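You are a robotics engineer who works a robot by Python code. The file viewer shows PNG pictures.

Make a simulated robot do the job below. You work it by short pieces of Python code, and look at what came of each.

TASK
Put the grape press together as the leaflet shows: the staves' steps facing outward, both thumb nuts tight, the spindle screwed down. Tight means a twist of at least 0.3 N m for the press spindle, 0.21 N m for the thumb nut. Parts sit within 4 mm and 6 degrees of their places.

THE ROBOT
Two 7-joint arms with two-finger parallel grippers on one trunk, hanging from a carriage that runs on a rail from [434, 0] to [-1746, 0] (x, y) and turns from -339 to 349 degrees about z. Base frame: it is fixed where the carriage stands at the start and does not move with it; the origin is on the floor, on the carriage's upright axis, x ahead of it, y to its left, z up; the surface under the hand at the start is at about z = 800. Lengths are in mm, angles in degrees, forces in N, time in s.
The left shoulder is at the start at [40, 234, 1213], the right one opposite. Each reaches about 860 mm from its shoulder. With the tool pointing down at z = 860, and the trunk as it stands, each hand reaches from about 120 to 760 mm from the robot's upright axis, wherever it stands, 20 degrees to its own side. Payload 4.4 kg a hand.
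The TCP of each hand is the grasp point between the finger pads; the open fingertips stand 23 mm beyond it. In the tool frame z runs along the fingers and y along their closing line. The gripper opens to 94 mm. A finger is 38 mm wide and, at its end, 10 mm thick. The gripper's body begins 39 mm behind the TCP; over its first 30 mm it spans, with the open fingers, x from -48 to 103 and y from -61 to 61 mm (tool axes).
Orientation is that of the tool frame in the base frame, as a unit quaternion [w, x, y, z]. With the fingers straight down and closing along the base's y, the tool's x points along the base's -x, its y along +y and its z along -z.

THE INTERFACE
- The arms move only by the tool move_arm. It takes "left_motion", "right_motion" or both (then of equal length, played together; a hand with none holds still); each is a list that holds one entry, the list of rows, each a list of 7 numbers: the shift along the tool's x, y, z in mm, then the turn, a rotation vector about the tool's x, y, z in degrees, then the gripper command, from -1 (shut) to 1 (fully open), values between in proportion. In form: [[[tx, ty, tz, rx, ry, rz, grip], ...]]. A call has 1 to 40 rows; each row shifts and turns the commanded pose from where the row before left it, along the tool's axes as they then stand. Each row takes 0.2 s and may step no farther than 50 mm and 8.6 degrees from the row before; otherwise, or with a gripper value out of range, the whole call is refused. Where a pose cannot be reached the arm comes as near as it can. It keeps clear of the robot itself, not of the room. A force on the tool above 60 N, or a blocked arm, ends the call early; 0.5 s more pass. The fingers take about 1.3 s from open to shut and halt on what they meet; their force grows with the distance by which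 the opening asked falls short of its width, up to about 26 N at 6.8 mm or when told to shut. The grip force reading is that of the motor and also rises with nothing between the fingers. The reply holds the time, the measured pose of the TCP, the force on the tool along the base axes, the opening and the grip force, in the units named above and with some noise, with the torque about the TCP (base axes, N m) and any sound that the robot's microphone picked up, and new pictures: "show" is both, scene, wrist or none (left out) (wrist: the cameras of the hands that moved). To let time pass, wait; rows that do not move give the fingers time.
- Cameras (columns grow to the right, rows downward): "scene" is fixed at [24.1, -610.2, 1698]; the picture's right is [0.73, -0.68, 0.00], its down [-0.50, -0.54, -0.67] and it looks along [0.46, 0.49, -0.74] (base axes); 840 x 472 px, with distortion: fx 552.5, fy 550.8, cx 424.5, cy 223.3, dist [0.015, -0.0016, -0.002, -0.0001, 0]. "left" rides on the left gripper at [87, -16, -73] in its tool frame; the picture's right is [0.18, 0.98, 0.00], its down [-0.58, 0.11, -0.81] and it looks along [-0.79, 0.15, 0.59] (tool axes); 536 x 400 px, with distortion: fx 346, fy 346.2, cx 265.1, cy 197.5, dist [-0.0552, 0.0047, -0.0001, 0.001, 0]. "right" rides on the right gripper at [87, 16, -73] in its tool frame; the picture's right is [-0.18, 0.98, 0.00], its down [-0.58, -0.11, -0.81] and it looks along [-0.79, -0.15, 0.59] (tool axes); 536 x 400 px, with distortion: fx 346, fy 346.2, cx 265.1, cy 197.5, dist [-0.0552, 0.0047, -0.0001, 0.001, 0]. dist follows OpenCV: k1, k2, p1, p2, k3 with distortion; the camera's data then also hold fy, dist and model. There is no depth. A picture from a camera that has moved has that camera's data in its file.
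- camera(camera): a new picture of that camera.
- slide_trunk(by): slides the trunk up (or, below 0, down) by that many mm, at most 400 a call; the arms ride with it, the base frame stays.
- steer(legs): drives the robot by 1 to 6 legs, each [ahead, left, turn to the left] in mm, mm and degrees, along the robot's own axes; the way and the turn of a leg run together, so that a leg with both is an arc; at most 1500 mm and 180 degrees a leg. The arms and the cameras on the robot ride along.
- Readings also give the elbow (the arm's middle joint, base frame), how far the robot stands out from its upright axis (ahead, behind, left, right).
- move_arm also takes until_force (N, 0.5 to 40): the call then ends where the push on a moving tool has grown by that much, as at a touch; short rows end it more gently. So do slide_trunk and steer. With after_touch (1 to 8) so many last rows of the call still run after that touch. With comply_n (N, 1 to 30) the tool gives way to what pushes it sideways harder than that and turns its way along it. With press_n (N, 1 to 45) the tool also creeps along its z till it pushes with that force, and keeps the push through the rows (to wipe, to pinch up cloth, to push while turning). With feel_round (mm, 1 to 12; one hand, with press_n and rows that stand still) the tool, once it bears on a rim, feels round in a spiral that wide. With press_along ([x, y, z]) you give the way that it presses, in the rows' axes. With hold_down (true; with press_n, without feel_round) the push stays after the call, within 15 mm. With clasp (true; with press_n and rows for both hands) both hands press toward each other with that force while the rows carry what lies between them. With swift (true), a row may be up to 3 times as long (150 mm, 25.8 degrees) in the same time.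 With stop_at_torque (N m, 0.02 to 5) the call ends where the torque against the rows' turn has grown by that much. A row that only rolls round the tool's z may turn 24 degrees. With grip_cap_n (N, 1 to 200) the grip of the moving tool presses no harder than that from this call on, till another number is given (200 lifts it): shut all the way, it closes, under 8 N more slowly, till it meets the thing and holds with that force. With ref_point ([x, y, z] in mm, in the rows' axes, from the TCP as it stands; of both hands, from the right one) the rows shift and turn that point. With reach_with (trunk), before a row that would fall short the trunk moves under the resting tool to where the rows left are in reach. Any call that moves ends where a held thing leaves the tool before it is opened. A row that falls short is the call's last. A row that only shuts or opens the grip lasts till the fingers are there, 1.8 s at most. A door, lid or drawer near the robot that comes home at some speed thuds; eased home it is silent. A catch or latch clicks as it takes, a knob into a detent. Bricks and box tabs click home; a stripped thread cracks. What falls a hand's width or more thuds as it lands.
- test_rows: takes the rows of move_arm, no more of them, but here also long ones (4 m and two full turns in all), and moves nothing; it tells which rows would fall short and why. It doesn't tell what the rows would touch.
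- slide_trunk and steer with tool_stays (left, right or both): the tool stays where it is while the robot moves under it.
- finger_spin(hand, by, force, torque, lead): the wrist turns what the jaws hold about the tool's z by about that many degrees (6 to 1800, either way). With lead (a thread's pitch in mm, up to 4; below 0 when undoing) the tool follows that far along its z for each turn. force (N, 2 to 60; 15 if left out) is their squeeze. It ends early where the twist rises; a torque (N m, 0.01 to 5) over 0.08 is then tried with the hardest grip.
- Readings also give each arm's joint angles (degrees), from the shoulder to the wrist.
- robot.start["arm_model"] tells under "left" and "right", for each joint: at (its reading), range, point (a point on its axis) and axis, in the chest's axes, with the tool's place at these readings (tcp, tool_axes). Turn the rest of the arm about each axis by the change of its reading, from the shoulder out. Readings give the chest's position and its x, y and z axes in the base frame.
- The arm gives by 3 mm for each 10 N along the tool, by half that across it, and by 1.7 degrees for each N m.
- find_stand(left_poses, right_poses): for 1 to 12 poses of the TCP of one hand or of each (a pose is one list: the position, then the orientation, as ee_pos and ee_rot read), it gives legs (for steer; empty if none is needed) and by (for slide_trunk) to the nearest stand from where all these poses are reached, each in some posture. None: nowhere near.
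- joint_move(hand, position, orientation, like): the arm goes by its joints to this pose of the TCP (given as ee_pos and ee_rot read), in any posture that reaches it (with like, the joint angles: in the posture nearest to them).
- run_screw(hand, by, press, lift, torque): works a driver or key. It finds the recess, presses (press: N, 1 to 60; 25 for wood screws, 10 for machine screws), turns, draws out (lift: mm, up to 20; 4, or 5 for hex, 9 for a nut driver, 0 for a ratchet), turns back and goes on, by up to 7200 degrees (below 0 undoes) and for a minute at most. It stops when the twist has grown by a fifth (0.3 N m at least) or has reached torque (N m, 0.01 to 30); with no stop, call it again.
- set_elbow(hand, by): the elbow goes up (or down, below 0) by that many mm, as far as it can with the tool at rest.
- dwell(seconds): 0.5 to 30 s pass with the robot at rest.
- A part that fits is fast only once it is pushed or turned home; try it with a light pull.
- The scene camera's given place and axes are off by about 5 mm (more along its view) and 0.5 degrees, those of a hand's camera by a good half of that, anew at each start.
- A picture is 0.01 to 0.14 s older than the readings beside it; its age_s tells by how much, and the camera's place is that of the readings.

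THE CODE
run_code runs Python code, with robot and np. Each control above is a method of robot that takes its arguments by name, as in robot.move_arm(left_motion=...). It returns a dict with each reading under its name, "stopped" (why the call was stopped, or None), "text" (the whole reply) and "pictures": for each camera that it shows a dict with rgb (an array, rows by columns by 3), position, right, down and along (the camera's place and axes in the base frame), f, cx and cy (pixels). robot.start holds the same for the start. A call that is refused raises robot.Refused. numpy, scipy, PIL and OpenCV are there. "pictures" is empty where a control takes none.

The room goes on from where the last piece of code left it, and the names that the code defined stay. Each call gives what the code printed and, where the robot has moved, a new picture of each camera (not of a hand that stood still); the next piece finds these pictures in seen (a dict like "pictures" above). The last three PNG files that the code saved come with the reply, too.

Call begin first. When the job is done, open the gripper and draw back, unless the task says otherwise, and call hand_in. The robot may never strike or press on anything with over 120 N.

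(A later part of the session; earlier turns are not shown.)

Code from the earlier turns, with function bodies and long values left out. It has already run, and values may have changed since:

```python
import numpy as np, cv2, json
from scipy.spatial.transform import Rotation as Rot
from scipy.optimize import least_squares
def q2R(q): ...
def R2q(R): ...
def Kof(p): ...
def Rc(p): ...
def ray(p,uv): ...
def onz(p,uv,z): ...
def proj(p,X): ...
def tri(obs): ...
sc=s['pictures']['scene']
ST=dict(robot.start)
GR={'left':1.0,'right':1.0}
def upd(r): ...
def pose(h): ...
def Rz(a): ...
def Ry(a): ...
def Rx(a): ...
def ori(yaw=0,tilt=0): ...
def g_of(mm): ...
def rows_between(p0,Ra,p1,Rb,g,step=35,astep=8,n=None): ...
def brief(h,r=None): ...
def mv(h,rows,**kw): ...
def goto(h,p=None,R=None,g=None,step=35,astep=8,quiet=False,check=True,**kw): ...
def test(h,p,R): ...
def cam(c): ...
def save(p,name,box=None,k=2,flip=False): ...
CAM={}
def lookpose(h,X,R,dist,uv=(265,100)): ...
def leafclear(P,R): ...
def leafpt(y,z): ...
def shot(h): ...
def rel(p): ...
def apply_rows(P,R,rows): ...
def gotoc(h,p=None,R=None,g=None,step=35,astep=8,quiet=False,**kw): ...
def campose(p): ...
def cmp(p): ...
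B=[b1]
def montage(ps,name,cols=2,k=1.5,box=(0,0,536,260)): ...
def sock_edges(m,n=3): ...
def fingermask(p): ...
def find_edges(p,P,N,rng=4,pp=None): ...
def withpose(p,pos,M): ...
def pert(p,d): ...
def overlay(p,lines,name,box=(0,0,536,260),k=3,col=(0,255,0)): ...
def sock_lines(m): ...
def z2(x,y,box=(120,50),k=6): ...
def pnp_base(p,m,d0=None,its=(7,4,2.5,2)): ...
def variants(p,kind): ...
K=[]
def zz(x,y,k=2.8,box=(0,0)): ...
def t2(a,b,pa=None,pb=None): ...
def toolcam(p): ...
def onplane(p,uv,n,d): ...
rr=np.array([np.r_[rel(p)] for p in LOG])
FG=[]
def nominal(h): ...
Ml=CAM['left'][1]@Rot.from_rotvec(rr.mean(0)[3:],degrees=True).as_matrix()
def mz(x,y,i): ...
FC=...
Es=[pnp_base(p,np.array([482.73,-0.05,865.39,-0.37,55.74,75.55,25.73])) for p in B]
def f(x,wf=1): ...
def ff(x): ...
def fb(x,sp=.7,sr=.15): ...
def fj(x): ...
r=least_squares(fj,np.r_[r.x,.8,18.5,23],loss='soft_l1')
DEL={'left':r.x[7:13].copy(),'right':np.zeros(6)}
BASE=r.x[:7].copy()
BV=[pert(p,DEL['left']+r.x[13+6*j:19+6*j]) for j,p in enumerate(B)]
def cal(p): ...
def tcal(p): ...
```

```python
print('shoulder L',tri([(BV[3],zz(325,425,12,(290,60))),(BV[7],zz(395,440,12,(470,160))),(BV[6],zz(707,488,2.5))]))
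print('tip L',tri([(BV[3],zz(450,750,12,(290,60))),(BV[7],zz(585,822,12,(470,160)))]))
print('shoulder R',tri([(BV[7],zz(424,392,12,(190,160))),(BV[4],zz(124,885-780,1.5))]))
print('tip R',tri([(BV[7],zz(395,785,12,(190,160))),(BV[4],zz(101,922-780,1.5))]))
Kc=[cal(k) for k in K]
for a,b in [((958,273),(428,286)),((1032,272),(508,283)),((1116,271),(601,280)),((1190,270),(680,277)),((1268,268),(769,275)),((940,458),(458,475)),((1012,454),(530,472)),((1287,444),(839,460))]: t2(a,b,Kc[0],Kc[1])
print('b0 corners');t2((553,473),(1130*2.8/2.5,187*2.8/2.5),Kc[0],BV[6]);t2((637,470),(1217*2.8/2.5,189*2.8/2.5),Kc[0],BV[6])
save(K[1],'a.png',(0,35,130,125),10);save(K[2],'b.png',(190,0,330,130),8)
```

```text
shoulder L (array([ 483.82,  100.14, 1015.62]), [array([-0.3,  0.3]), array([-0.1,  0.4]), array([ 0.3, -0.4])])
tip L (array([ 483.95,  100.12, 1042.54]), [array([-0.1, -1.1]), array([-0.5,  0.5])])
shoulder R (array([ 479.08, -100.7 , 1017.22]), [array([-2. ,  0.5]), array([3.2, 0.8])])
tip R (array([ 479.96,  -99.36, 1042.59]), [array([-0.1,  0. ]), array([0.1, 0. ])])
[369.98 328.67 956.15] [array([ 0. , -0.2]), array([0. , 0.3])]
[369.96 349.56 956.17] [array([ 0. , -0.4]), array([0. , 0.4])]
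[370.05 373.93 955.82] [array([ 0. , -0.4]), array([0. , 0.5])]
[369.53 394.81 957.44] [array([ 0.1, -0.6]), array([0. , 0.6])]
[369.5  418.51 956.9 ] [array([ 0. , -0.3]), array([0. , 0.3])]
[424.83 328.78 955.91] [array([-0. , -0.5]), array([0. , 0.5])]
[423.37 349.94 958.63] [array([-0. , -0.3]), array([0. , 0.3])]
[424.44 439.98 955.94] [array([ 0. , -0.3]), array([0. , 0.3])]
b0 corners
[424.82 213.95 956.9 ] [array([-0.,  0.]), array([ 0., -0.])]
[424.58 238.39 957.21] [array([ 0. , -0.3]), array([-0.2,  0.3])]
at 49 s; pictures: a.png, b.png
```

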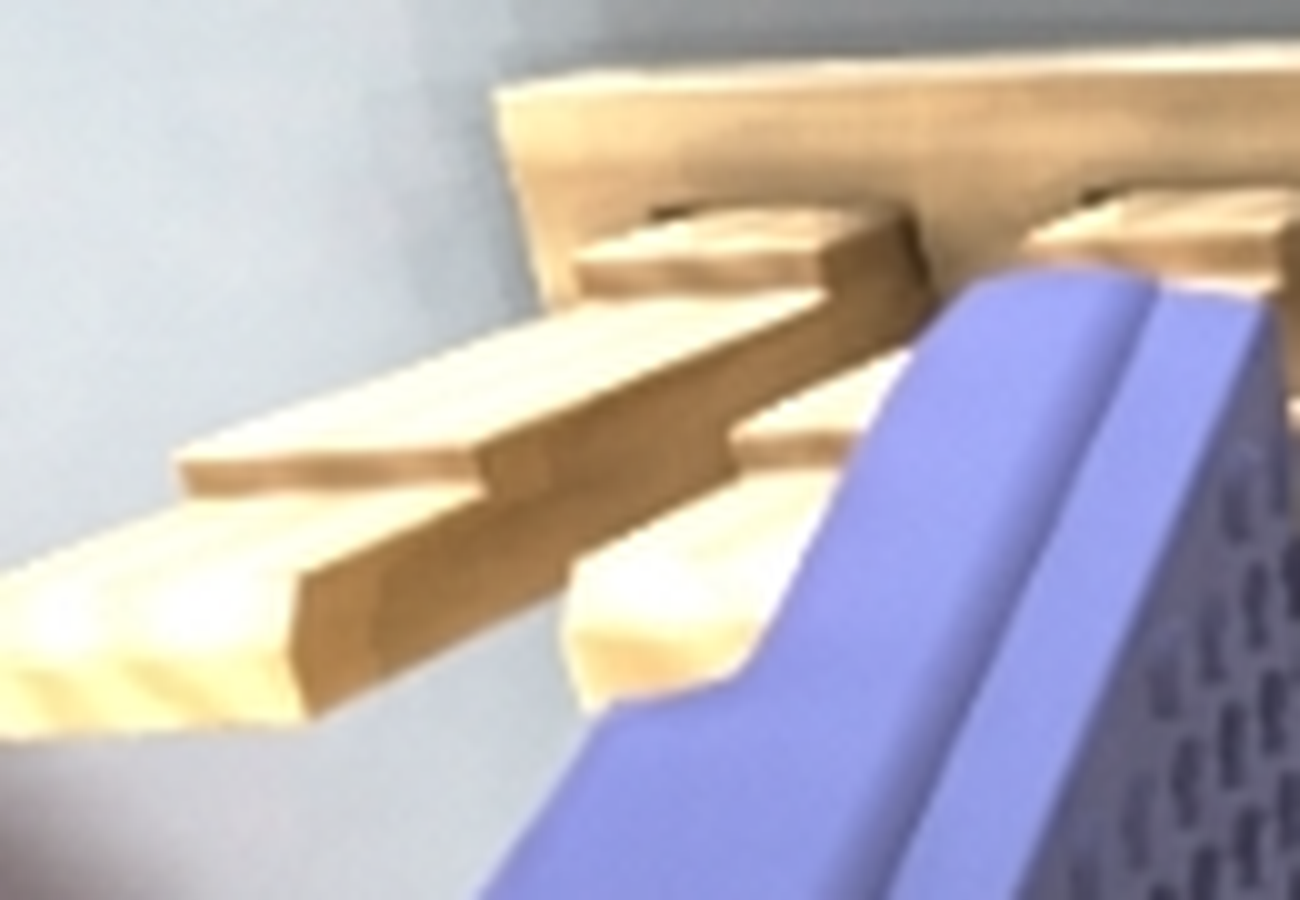

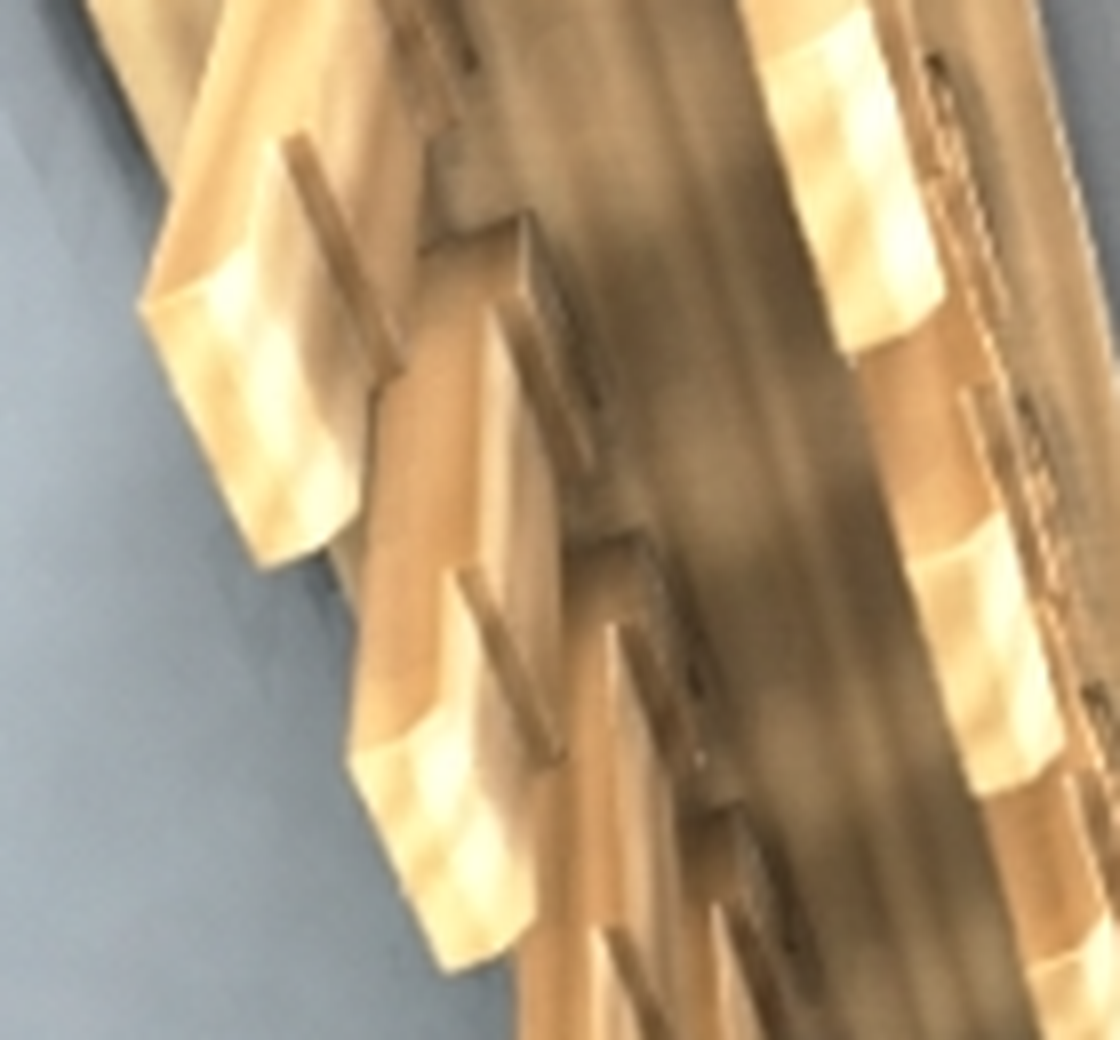

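```python
for uv in [(312,720),(290,655),(302,575),(487,495),(475,447),(830,293),(818,245),(900,205)]:
    print(onplane(Kc[1],zz(*uv,10,(0,35)),[0,1,0],238.5))
fr=[(535,284),(626,281),(705,279),(793,276),(873,275),(958,273),(1032,272),(1116,271),(1190,270),(1268,268),(1338,267),(1413,266)]
bk=[(553,473),(637,470),(708,467),(790,464),(862,461),(940,458),(1012,454),(1287,444),(1359,442)]
print(onz(Kc[0],[zz(*c) for c in fr],956.5));print(onz(Kc[0],[zz(*c) for c in bk],956.5))
save(B[2],'a.png',(185,65,270,120),14)
```

```text
[370.23 238.5  954.09]
[365.38 238.5  954.32]
[360.62 238.5  949.7 ]
[360.78 238.5  920.2 ]
[357.02 238.5  920.01]
[356.28 238.5  843.63]
[351.68 238.5  843.92]
[350.74 238.5  820.82]
[[370.16 214.44 956.5 ]
 [370.1  238.47 956.5 ]
 [370.16 259.51 956.5 ]
 [369.95 283.19 956.5 ]
 [370.17 305.02 956.5 ]
 [370.08 328.58 956.5 ]
 [370.16 349.46 956.5 ]
 [370.23 373.64 956.5 ]
 [370.2  395.4  956.5 ]
 [369.85 418.81 956.5 ]
 [369.71 440.38 956.5 ]
 [369.52 464.1  956.5 ]]
[[425.   213.89 956.5 ]
 [425.13 238.31 956.5 ]
 [425.07 259.12 956.5 ]
 [425.14 283.39 956.5 ]
 [425.06 304.96 956.5 ]
 [425.03 328.65 956.5 ]
 [424.58 350.82 956.5 ]
 [424.43 439.64 956.5 ]
 [424.55 464.27 956.5 ]]
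at 49 s; pictures: a.png
```

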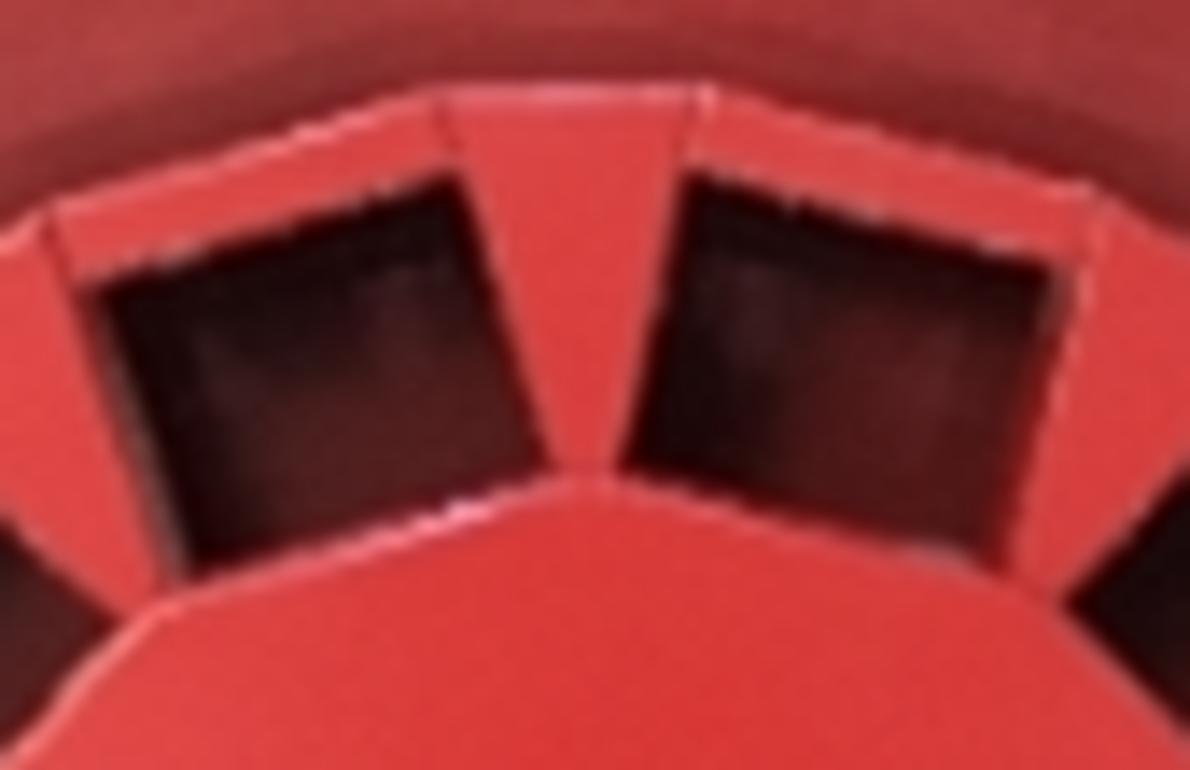

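```python
print('wall L',onz(Kc[0],zz(1035,10),0),onz(Kc[2],zz(1000,147),0),onz(Kc[2],zz(1450,0),0),onz(sc,(290,262),0))
print('back wall',onz(sc,(620,455),0),onz(sc,(575,425),0))
tc=tcal(FG[0]);print('bar',onplane(tc,(48,225),[0,0,1],-39),onplane(tc,(487,264),[0,0,1],-39))
def sock(k):
    a=np.radians(BASE[3]+15+30*k);er=np.array([np.cos(a),np.sin(a),0]);et=np.array([-np.sin(a),np.cos(a),0])
    return np.degrees(a),er,et
for k in range(12):
    th,er,et=sock(k)
    for nm,psi in(('A',th-90),('B',th+90)):
        psi=(psi+180)%360-180
        P=np.r_[BASE[:2],1010]+er*62
        r=robot.find_stand(left_poses=[[*map(float,P),*R2q(ori(psi,-15))]])
        print(k,round(th),nm,round(psi),r['text'][:110].replace('\n',' '))
```

```text
wall L [298.02 684.99   0.  ] [188.   705.65   0.  ] [-346.11  705.63    0.  ] [556.41 730.48   0.  ]
back wall [ 865.   -568.59    0.  ] [ 841.12 -421.53    0.  ]
bar [ 24.1  -47.96 -39.  ] [ 24.1   48.39 -39.  ]
0 14 A -76 legs: [[75.0, 0.0, 0.0]] by: 0.0
0 14 B 104 legs: [] by: 0.0
1 44 A -46 legs: [] by: 0.0
1 44 B 134 legs: [] by: 0.0
2 74 A -16 legs: [] by: 0.0
2 74 B 164 legs: [] by: 0.0
3 104 A 14 legs: [] by: 0.0
3 104 B -166 legs: [] by: 0.0
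4 134 A 44 legs: [] by: 0.0
4 134 B -136 legs: [] by: 0.0
5 164 A 74 legs: [] by: 0.0
5 164 B -106 legs: [] by: 0.0
6 194 A 104 legs: [] by: 0.0
6 194 B -76 legs: [] by: 0.0
7 224 A 134 legs: [] by: 0.0
7 224 B -46 legs: [] by: 0.0
8 254 A 164 legs: [] by: 0.0
8 254 B -16 legs: [] by: 0.0
9 284 A -166 legs: [] by: 0.0
9 284 B 14 legs: [[75.0, 0.0, 0.0]] by: 0.0
10 314 A -136 legs: [] by: 0.0
10 314 B 44 legs: [[75.0, 0.0, 0.0]] by: 0.0
11 344 A -106 legs: [[75.0, 0.0, 0.0]] by: 0.0
11 344 B 74 legs: [] by: 0.0
at 49 s; pictures: scene
```

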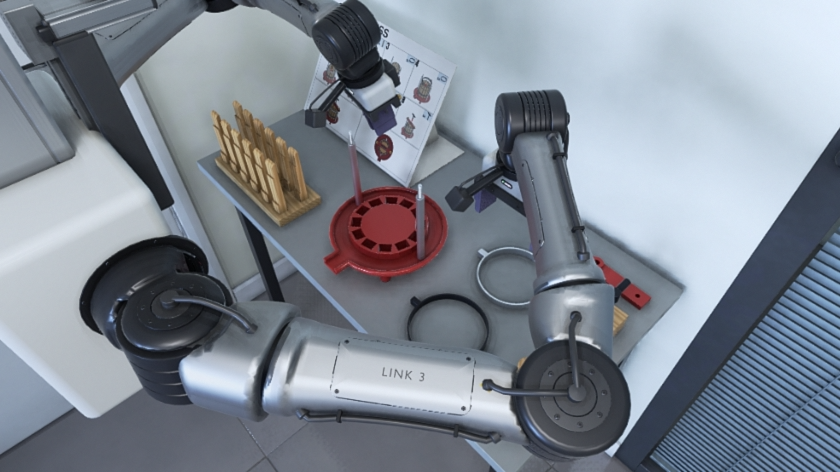

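```python
gotoc('left',[440,200,1220],ori(-10,0),g=g_of(30))
r=upd(robot.slide_trunk(by=160,tool_stays='left'));print(r['text'])
CMD={h:pose(h) for h in('left','right')}
def longrows(p0,Ra,wps,g):
    rows=[]
    for p,R in wps:
        p=np.array(p,float)
        rows+=rows_between(p0,Ra,p,R,g,n=1);p0,Ra=p,R
    return rows
def testp(h,wps):
    r=robot.test_rows(**{h+'_motion':[longrows(*CMD[h],wps,GR[h])]});return r['text']
STV={(r_,i):np.array([365.1 if r_=='f' else 420.0,226.4+45.1*i,956.]) for r_ in'fb' for i in range(6)}
for key in[('f',0),('f',5),('b',0),('b',5)]:
    for psi in(90,-90):
        S=STV[key];R=ori(psi,-15)
        print(key,psi,testp('left',[([S[0],S[1],1220],R),(S+[0,0,5],R),([S[0],S[1],1220],R)]))
for k in range(12):
    th,er,et=sock(k)
    for nm,psi,p0 in(('A',th-90,90),('B',th+90,-90)):
        psi=(psi+180)%360-180
        if abs(psi)>110: continue
        P=np.r_[BASE[:2],1005]+er*62;R=ori(psi,-15)
        print(k,nm,round(psi),testp('left',[([400,300,1220],ori(p0,-15)),([440,150,1220],ori((p0+psi)/2,-15)),([P[0],P[1],1220],R),(P,R)]))
```

```text
left t 51.2 p [ 438.3  198.3 1222.2] yaw -10.4 z [ 0. -0. -1.] F [-0.6, 1.0, -0.1] T [-0.03, 0.02, -0.01] open 29.9 ff 0.0 stop None
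t: 54.2
left_ee_pos: [437.0, 197.8, 1221.6]
left_ee_rot: [0.001, 0.091, 0.996, 0.002]
left_force: [0.3, 1.0, 0.2]
left_wrist_torque: [-0.01, -0.02, -0.05]
left_opening: 29.9
left_finger_force: 0.1
left_joint angles: [94.7, 49.2, -94.1, 121.5, 92.1, -88.0, 61.7]
left_elbow: [310.1, 500.6, 1394.9]
right_ee_pos: [478.3, -300.5, 1288.3]
right_ee_rot: [-0.001, 0.0, 1.0, 0.0]
right_force: [0.9, 0.0, 0.7]
right_wrist_torque: [0.0, 0.01, 0.01]
right_opening: 94.1
right_finger_force: 0.1
right_joint angles: [83.6, 57.1, -68.8, 110.9, 92.3, -106.0, 53.5]
right_elbow: [269.2, -529.3, 1361.1]
trunk travel left (down, up): [-510.0, 260.0]
robot x, y, heading: [2.1, -2.9, 0.1]
stands out: [533.0, 94.0, 566.0, 611.0]
chest position: [0.6, -0.9, 1375.9]
chest axes: [[1.0, 0.0, 0.0], [0.0, 1.0, 0.0], [0.0, 0.0, 1.0]]
('f', 0) 90 every row is in reach
('f', 0) -90 every row is in reach
('f', 5) 90 every row is in reach
('f', 5) -90 every row is in reach
('b', 0) 90 every row is in reach
('b', 0) -90 every row is in reach
('b', 5) 90 every row is in reach
('b', 5) -90 every row is in reach
0 A -76 every row is in reach
0 B 104 every row is in reach
1 A -46 every row is in reach
2 A -16 every row is in reach
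3 A 14 every row is in reach
4 A 44 every row is in reach
5 A 74 every row is in reach
5 B -106 every row is in reach
6 A 104 left hand would fall short: row 4 (row 4: joint 3, 7 at its end (1 is at the shoulder); short by 152.0 mm and 1.0 degrees; another posture of the arm reaches the last pose; with reach_with the robot looks for a place from which the rows are in reach)
6 B -76 every row is in reach
7 B -46 every row is in reach
8 B -16 every row is in reach
9 B 14 every row is in reach
10 B 44 every row is in reach
11 A -106 every row is in reach
11 B 74 every row is in reach
at 54 s; pictures: scene, right, left
```

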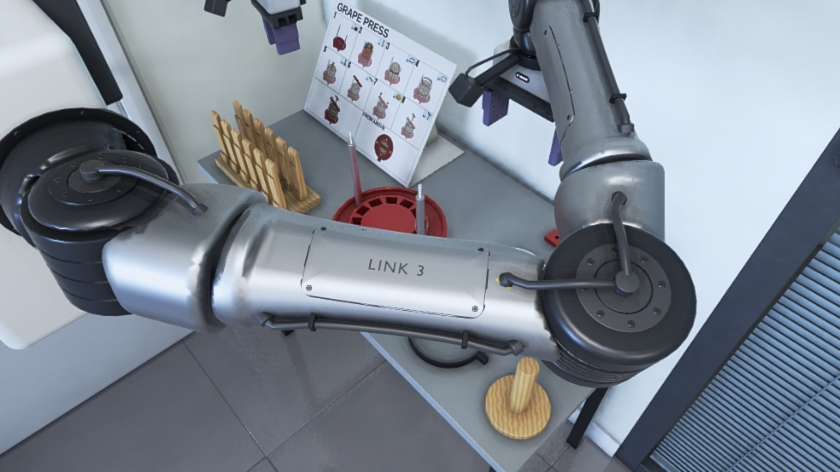

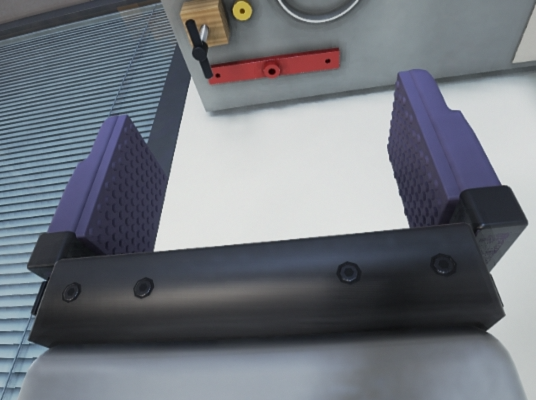

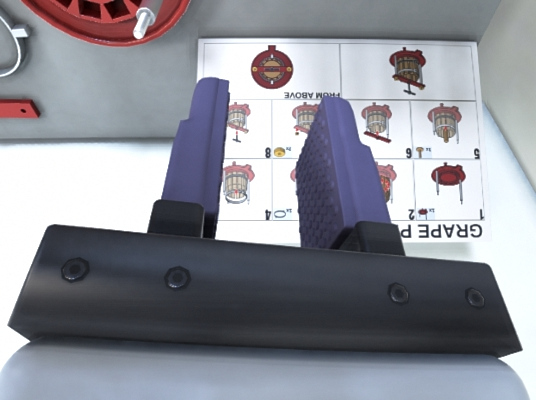

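```python
Mr=np.diag([1,-1,1])@Ml@np.diag([-1,1,1]);print(Mr,CAM['right'][1]);CAM['right']=(np.array([87.,16,-73]),Mr)
RV=[]
for P,R in [([400,-250,1100],ori(10,-15)),([520,-300,1080],ori(10,-15)),([640,-340,1080],ori(10,-15)),([340,-400,1100],ori(10,-10))]:
    print(testp('right',[(P,R)]))
    gotoc('right',P,R); RV.append(shot('right')); cmp(RV[-1])
montage(RV,'a.png',cols=2,k=1.6)
print(ST['right_elbow'])
```

```text
[[-0.18 -0.58 -0.79]
 [ 0.98 -0.11 -0.15]
 [ 0.   -0.81  0.59]] [[-0.18 -0.58 -0.79]
 [ 0.98 -0.11 -0.15]
 [-0.   -0.81  0.59]]
every row is in reach
right t 56.2 p [ 401.7 -250.5 1100.7] yaw 9.9 z [-0.25 -0.04 -0.97] F [0.8, 1.1, 0.8] T [0.01, 0.02, -0.04] open 94.1 ff 0.1 stop None
 read-cmd [ 1.7 -0.5  1.1] [-0.05 -0.47 -0.15]  cam-cmd [-0.1  -0.82  1.29] [-0.06 -0.35 -0.06] chest [0.6, -0.9, 1375.8]
every row is in reach
right t 58.0 p [ 520.8 -299.9 1080.9] yaw 9.8 z [-0.25 -0.04 -0.97] F [0.2, 0.0, -0.2] T [-0.03, -0.02, -0.01] open 94.1 ff 0.1 stop None
 read-cmd [0.5 0.1 0.9] [-0.06 -0.36 -0.15]  cam-cmd [-0.18  0.36  3.34] [-0.1  -0.31 -0.12] chest [0.3, -1.2, 1373.7]
every row is in reach
right t 59.7 p [ 641.3 -340.4 1083.3] yaw 9.8 z [-0.25 -0.04 -0.97] F [-0.5, -0.1, 0.8] T [-0.03, 0.01, 0.02] open 94.1 ff 0.1 stop None
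 read-cmd [ 1.1 -0.4  3. ] [-0.16 -0.36 -0.02]  cam-cmd [-0.07 -0.5   3.55] [-0.09 -0.32 -0.18] chest [0.3, -1.2, 1373.7]
every row is in reach
right t 62.4 p [ 342.9 -400.2 1101.8] yaw 9.9 z [-0.16 -0.03 -0.99] F [-0.9, 0.3, 0.6] T [-0.01, 0.0, -0.03] open 94.1 ff 0.1 stop None
 read-cmd [ 3.2 -0.7  1.9] [ 0.22 -0.42  0.  ]  cam-cmd [ 2.46 -0.88  0.95] [ 0.09 -0.19 -0.03] chest [-1.9, -0.5, 1371.5]
[122.7, -596.2, 1332.2]
at 63 s; pictures: scene, right, a.png
```

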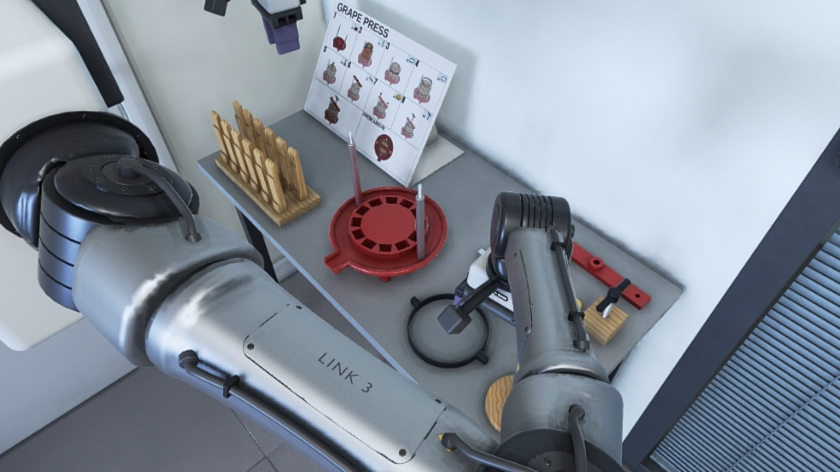

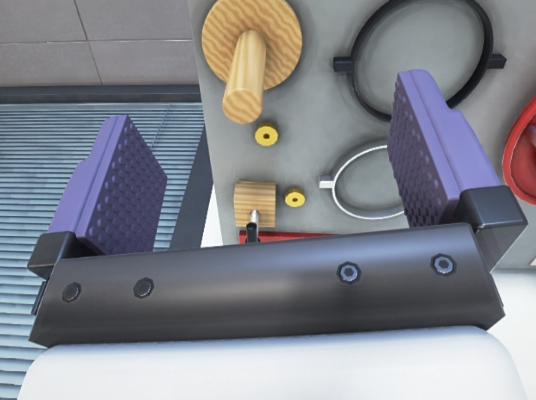

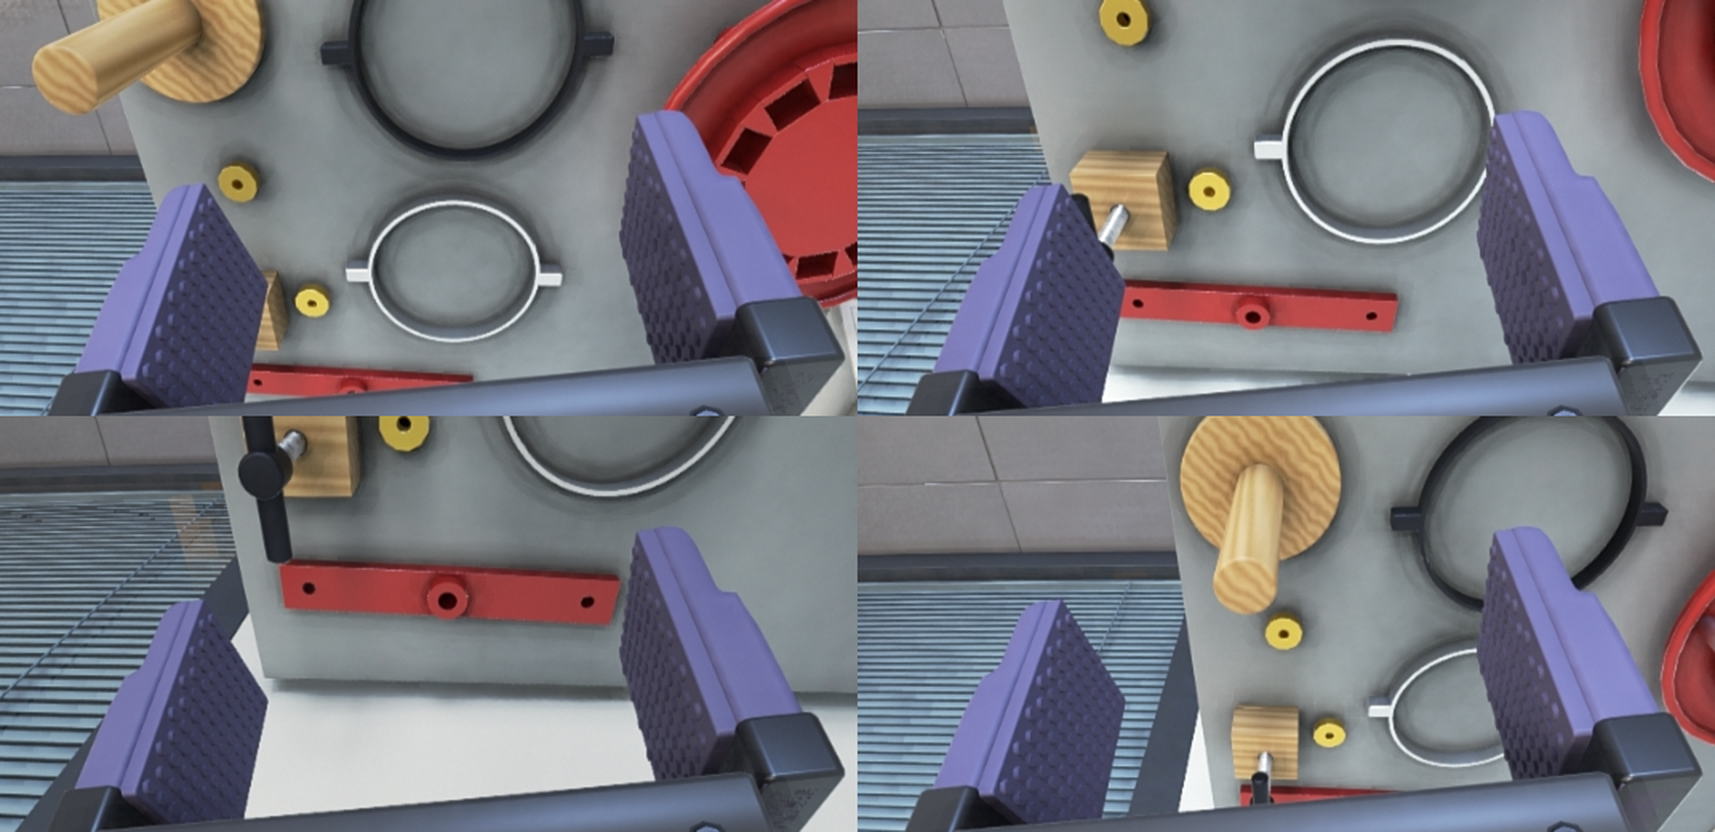

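```python
def true(h,p=None):
    p=p or cam(h); p['h']=h; return campose(p)
def fine(h,P,R,n=2,tol=.35,verbose=True):
    for i in range(n+1):
        upd(robot.dwell(seconds=0.5))
        Pt,Rt=true(h);e=np.array(P)-Pt;er=Rot.from_matrix(R@Rt.T).as_rotvec(degrees=True)
        if (np.abs(e).max()<tol and np.abs(er).max()<.12) or i==n: break
        gotoc(h,CMD[h][0]+e,Rot.from_rotvec(er,degrees=True).as_matrix()@CMD[h][1],quiet=True)
    if verbose: print(' fine',i,'err',e,er)
    return e
TILT=-15
def grip_pose(key,mode,t0=7,d0=15,tilt=None):
    R=ori(90 if mode=='A' else -90,TILT if tilt is None else tilt)
    tn=R[:,0].copy();tn[2]=0;tn/=np.linalg.norm(tn)
    tip=STV[key]+tn*t0-[0,0,d0]
    return tip-R[:,2]*23,R
def stave_frame(top,n):   # top: centre of the 10 mm top part at top height
    n=np.array(n,float);z=np.array([0,0,1.]);return np.array(top,float),np.c_[np.cross(n,z),n,z]
SL=150.
def stave_lines(o,M):
    prof=[(-5,0),(0,0),(5,-5),(5,-36),(9,-36),(9,-112),(13,-112),(13,-SL),(-5,-SL),(-5,0)]
    L=[[o+M@[t,n,z] for n,z in prof] for t in(-12,12)]
    L+=[[o+M@[t,n,z] for t in(-12,12)] for n,z in prof[:-1]]
    return L
P,R=grip_pose(('f',0),'A');print(P)
gotoc('left',[P[0],P[1],1150],R);print(ST['left_elbow'],ST['stands out'])
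gotoc('left',P+[0,0,40]);fine('left',P+[0,0,40],R);print(ST['left_elbow'],ST['stands out'])
p=shot('left')
overlay(cal(p),sum([stave_lines(*stave_frame(STV[k],[-1,0,0])) for k in[('f',0),('f',1),('b',0)]],[]),'a.png',(140,0,420,260),4.5)
```

```text
[365.1  225.35 963.22]
left t 66.0 p [ 366.1  223.9 1151.7] yaw 90.5 z [ 0.01 -0.26 -0.97] F [0.6, -0.2, -0.1] T [0.03, 0.02, -0.02] open 29.9 ff 0.0 stop None
[227.0, 561.7, 1351.4] [430.0, 94.0, 627.0, 671.0]
left t 67.4 p [ 365.1  225.  1003.3] yaw 90.4 z [ 0.01 -0.26 -0.97] F [1.5, -0.3, -0.4] T [-0.01, 0.0, -0.03] open 29.9 ff 0.1 stop None
 fine 2 err [-0.84  0.59  0.13] [-0.27 -0.39 -0.03]
[239.0, 540.9, 1287.9] [430.0, 94.0, 613.0, 670.0]
at 70 s; pictures: scene, left, a.png
```

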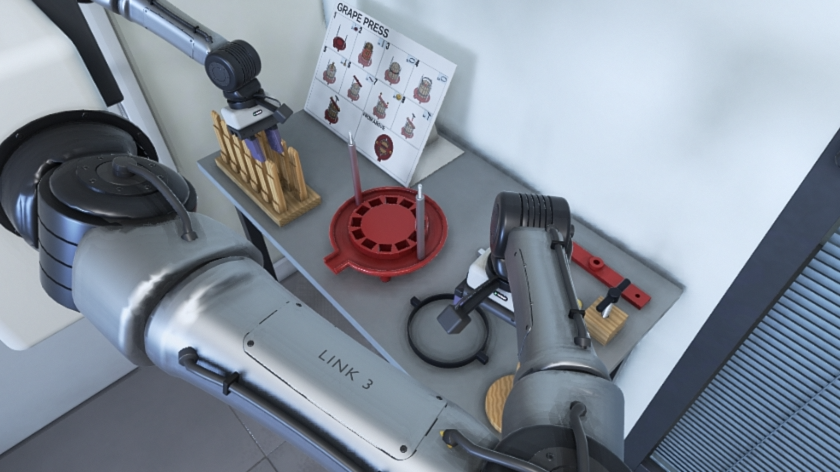

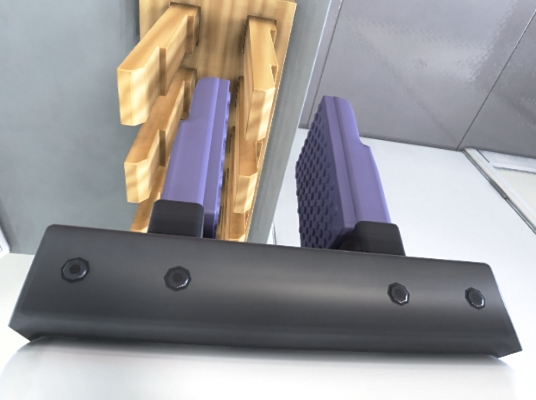

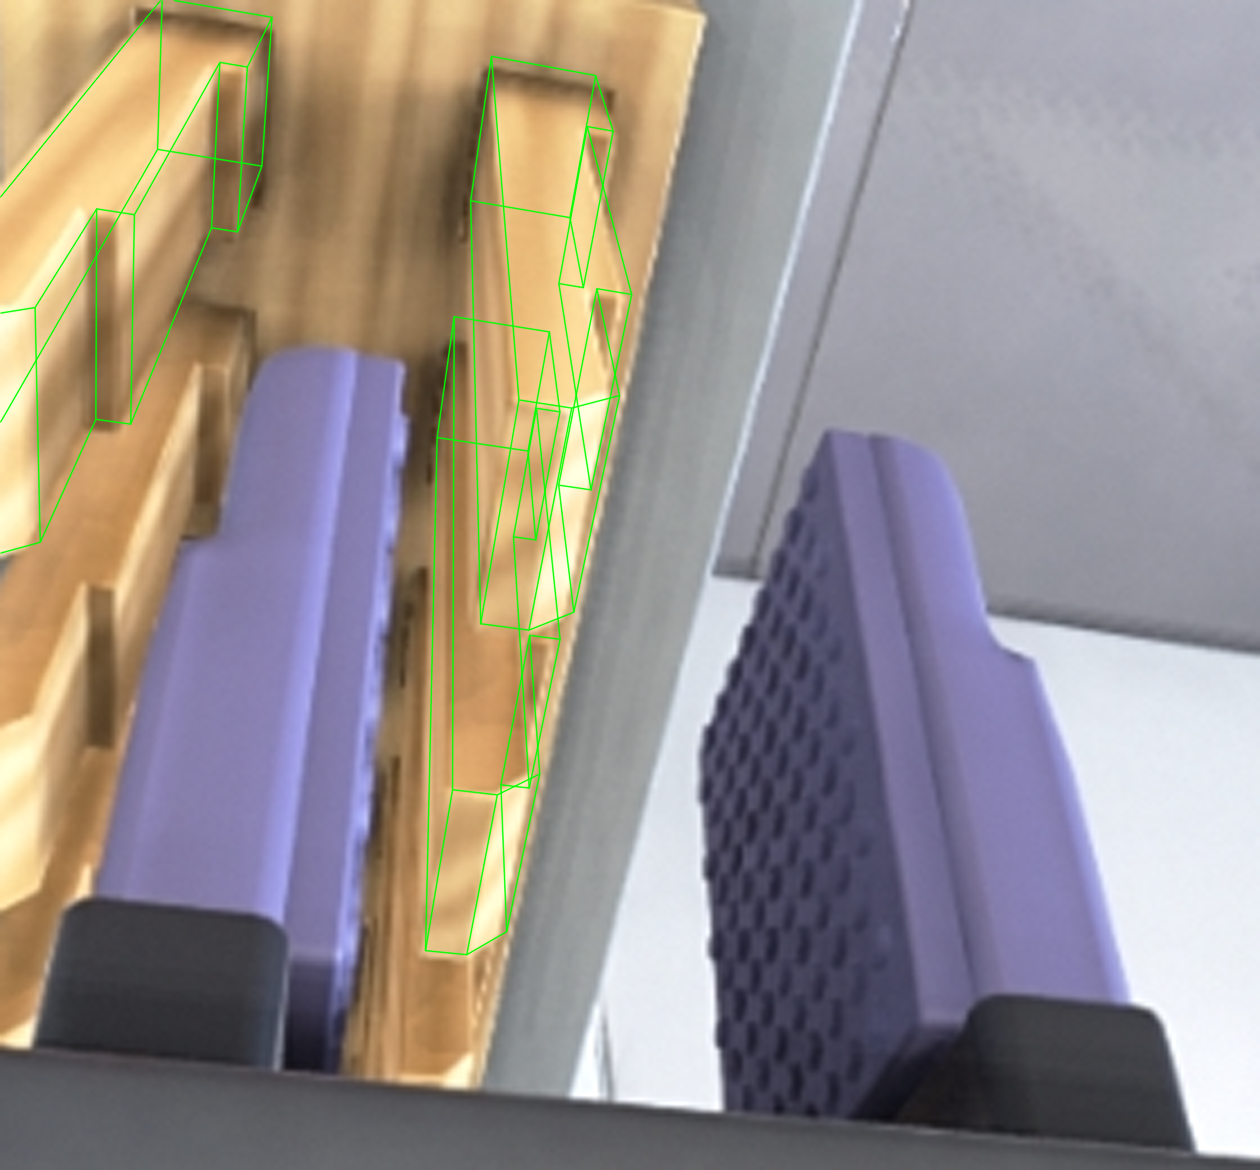

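```python
def fine(h,P,R,n=4,tol=.35,tolr=.15,gain=.6,verbose=1):
    for i in range(n+1):
        upd(robot.dwell(seconds=0.5))
        Pt,Rt=true(h);e=np.array(P)-Pt;er=Rot.from_matrix(R@Rt.T).as_rotvec(degrees=True)
        if verbose>1: print('  ',i,e,er,ST[h+'_joint angles'],ST['chest position'])
        if (np.abs(e).max()<tol and np.abs(er).max()<tolr) or i==n: break
        gotoc(h,CMD[h][0]+e*gain,Rot.from_rotvec(er*gain,degrees=True).as_matrix()@CMD[h][1],quiet=True)
    if verbose: print(' fine',i,'err',e,er)
    return e
gotoc('left',CMD['left'][0]-[0,0,40],step=15,until_force=6)
fine('left',P,R,n=6,verbose=2)
```

```text
left t 72.3 p [365.5 225.3 961.9] yaw 89.9 z [-0.01 -0.26 -0.97] F [-0.9, -0.6, 0.4] T [0.01, 0.0, -0.01] open 29.9 ff 0.0 stop None
   0 [ 1.19  1.05 -0.  ] [-0.16 -0.25  0.02] [65.0, 56.8, -106.4, 118.2, 64.4, -51.8, 157.1] [-0.5, -0.2, 1374.1]
   1 [-0.98 -0.65  1.35] [-0.21 -0.18  0.06] [65.1, 56.7, -106.3, 117.9, 64.6, -51.8, 156.9] [-0.5, -0.2, 1374.1]
   2 [-0.69 -0.27 -0.98] [ 0.13  0.07 -0.02] [65.0, 57.0, -106.2, 118.2, 64.3, -51.4, 156.9] [-0.5, -0.2, 1374.1]
   3 [0.72 1.13 0.15] [ 0.25  0.08 -0.05] [64.9, 57.0, -106.2, 118.3, 64.1, -51.5, 157.1] [-0.5, -0.2, 1374.1]
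   4 [-1.27  0.69 -0.45] [-0.2  -0.26 -0.  ] [65.1, 56.8, -106.2, 118.1, 64.7, -51.9, 156.9] [-0.5, -0.2, 1374.1]
   5 [-0.66 -0.11 -0.6 ] [0.11 0.1  0.  ] [64.9, 57.2, -106.2, 118.3, 64.3, -51.4, 156.9] [-0.5, -0.2, 1374.1]
   6 [1.16 1.51 0.84] [0.13 0.17 0.06] [64.7, 57.0, -106.2, 118.3, 64.0, -51.4, 157.1] [-0.5, -0.2, 1374.1]
 fine 6 err [1.16 1.51 0.84] [0.13 0.17 0.06]
at 79 s; pictures: scene, left
```

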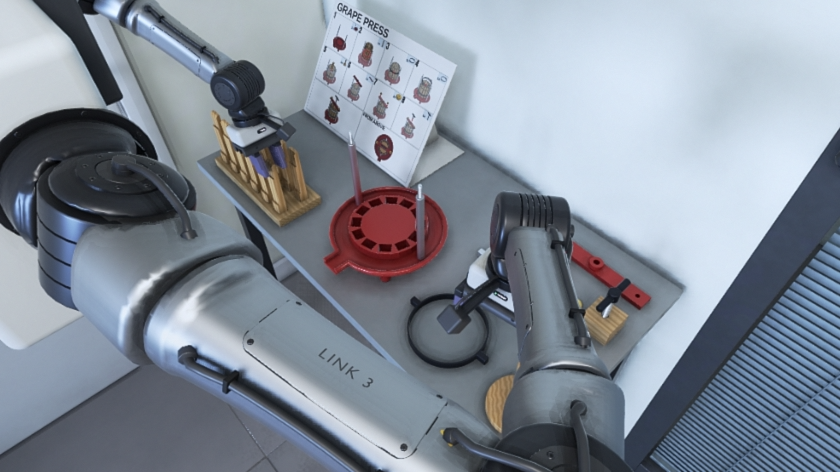

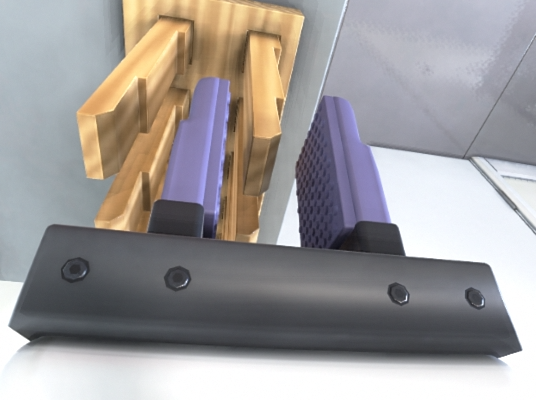

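```python
gotoc('left',g=-1)
pg=shot('left');brief('left')
Pt,Rt=campose(pg)
o,M=stave_frame(STV[('f',0)],[-1,0,0])
INH=(Rt.T@(o-Pt),Rt.T@M);print(INH)
gotoc('left',CMD['left'][0]+[0,0,30],step=6)
gotoc('left',CMD['left'][0]+[0,0,230],step=30)
p=shot('left');brief('left')
overlay(tcal(p),stave_lines(*INH),'a.png',(160,0,380,200),5.5)
save(p,'b.png',(160,0,380,200),5.5)
```

```text
left t 79.6 p [364.3 226.7 961.5] yaw 89.9 z [ 0.   -0.26 -0.96] F [-1.1, -0.1, 0.8] T [-0.02, 0.01, -0.03] open 9.2 ff 25.4 stop None
left t 80.1 p [364.3 226.7 961.5] yaw 89.9 z [ 0.   -0.26 -0.96] F [-0.9, 0.1, -0.5] T [0.03, -0.03, -0.02] open 9.1 ff 25.6 stop None
(array([-2.  , -0.77,  6.16]), array([[-0.97,  0.  ,  0.26],
       [ 0.  ,  1.  , -0.  ],
       [-0.26, -0.  , -0.97]]))
left t 81.5 p [365.3 227.2 992.8] yaw 89.9 z [ 0.   -0.26 -0.96] F [-0.4, 0.2, -0.3] T [0.01, 0.03, -0.01] open 9.1 ff 26.6 stop None
left t 83.8 p [ 362.3  227.5 1222.5] yaw 89.8 z [-0.   -0.26 -0.96] F [-1.2, -0.3, -1.0] T [0.0, 0.0, 0.01] open 9.1 ff 26.6 stop None
left t 84.3 p [ 362.5  227.5 1222.8] yaw 89.9 z [ 0.   -0.26 -0.96] F [0.3, -0.5, -0.9] T [0.0, 0.0, 0.02] open 9.1 ff 26.1 stop None
at 84 s; pictures: scene, left, a.png, b.png
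```

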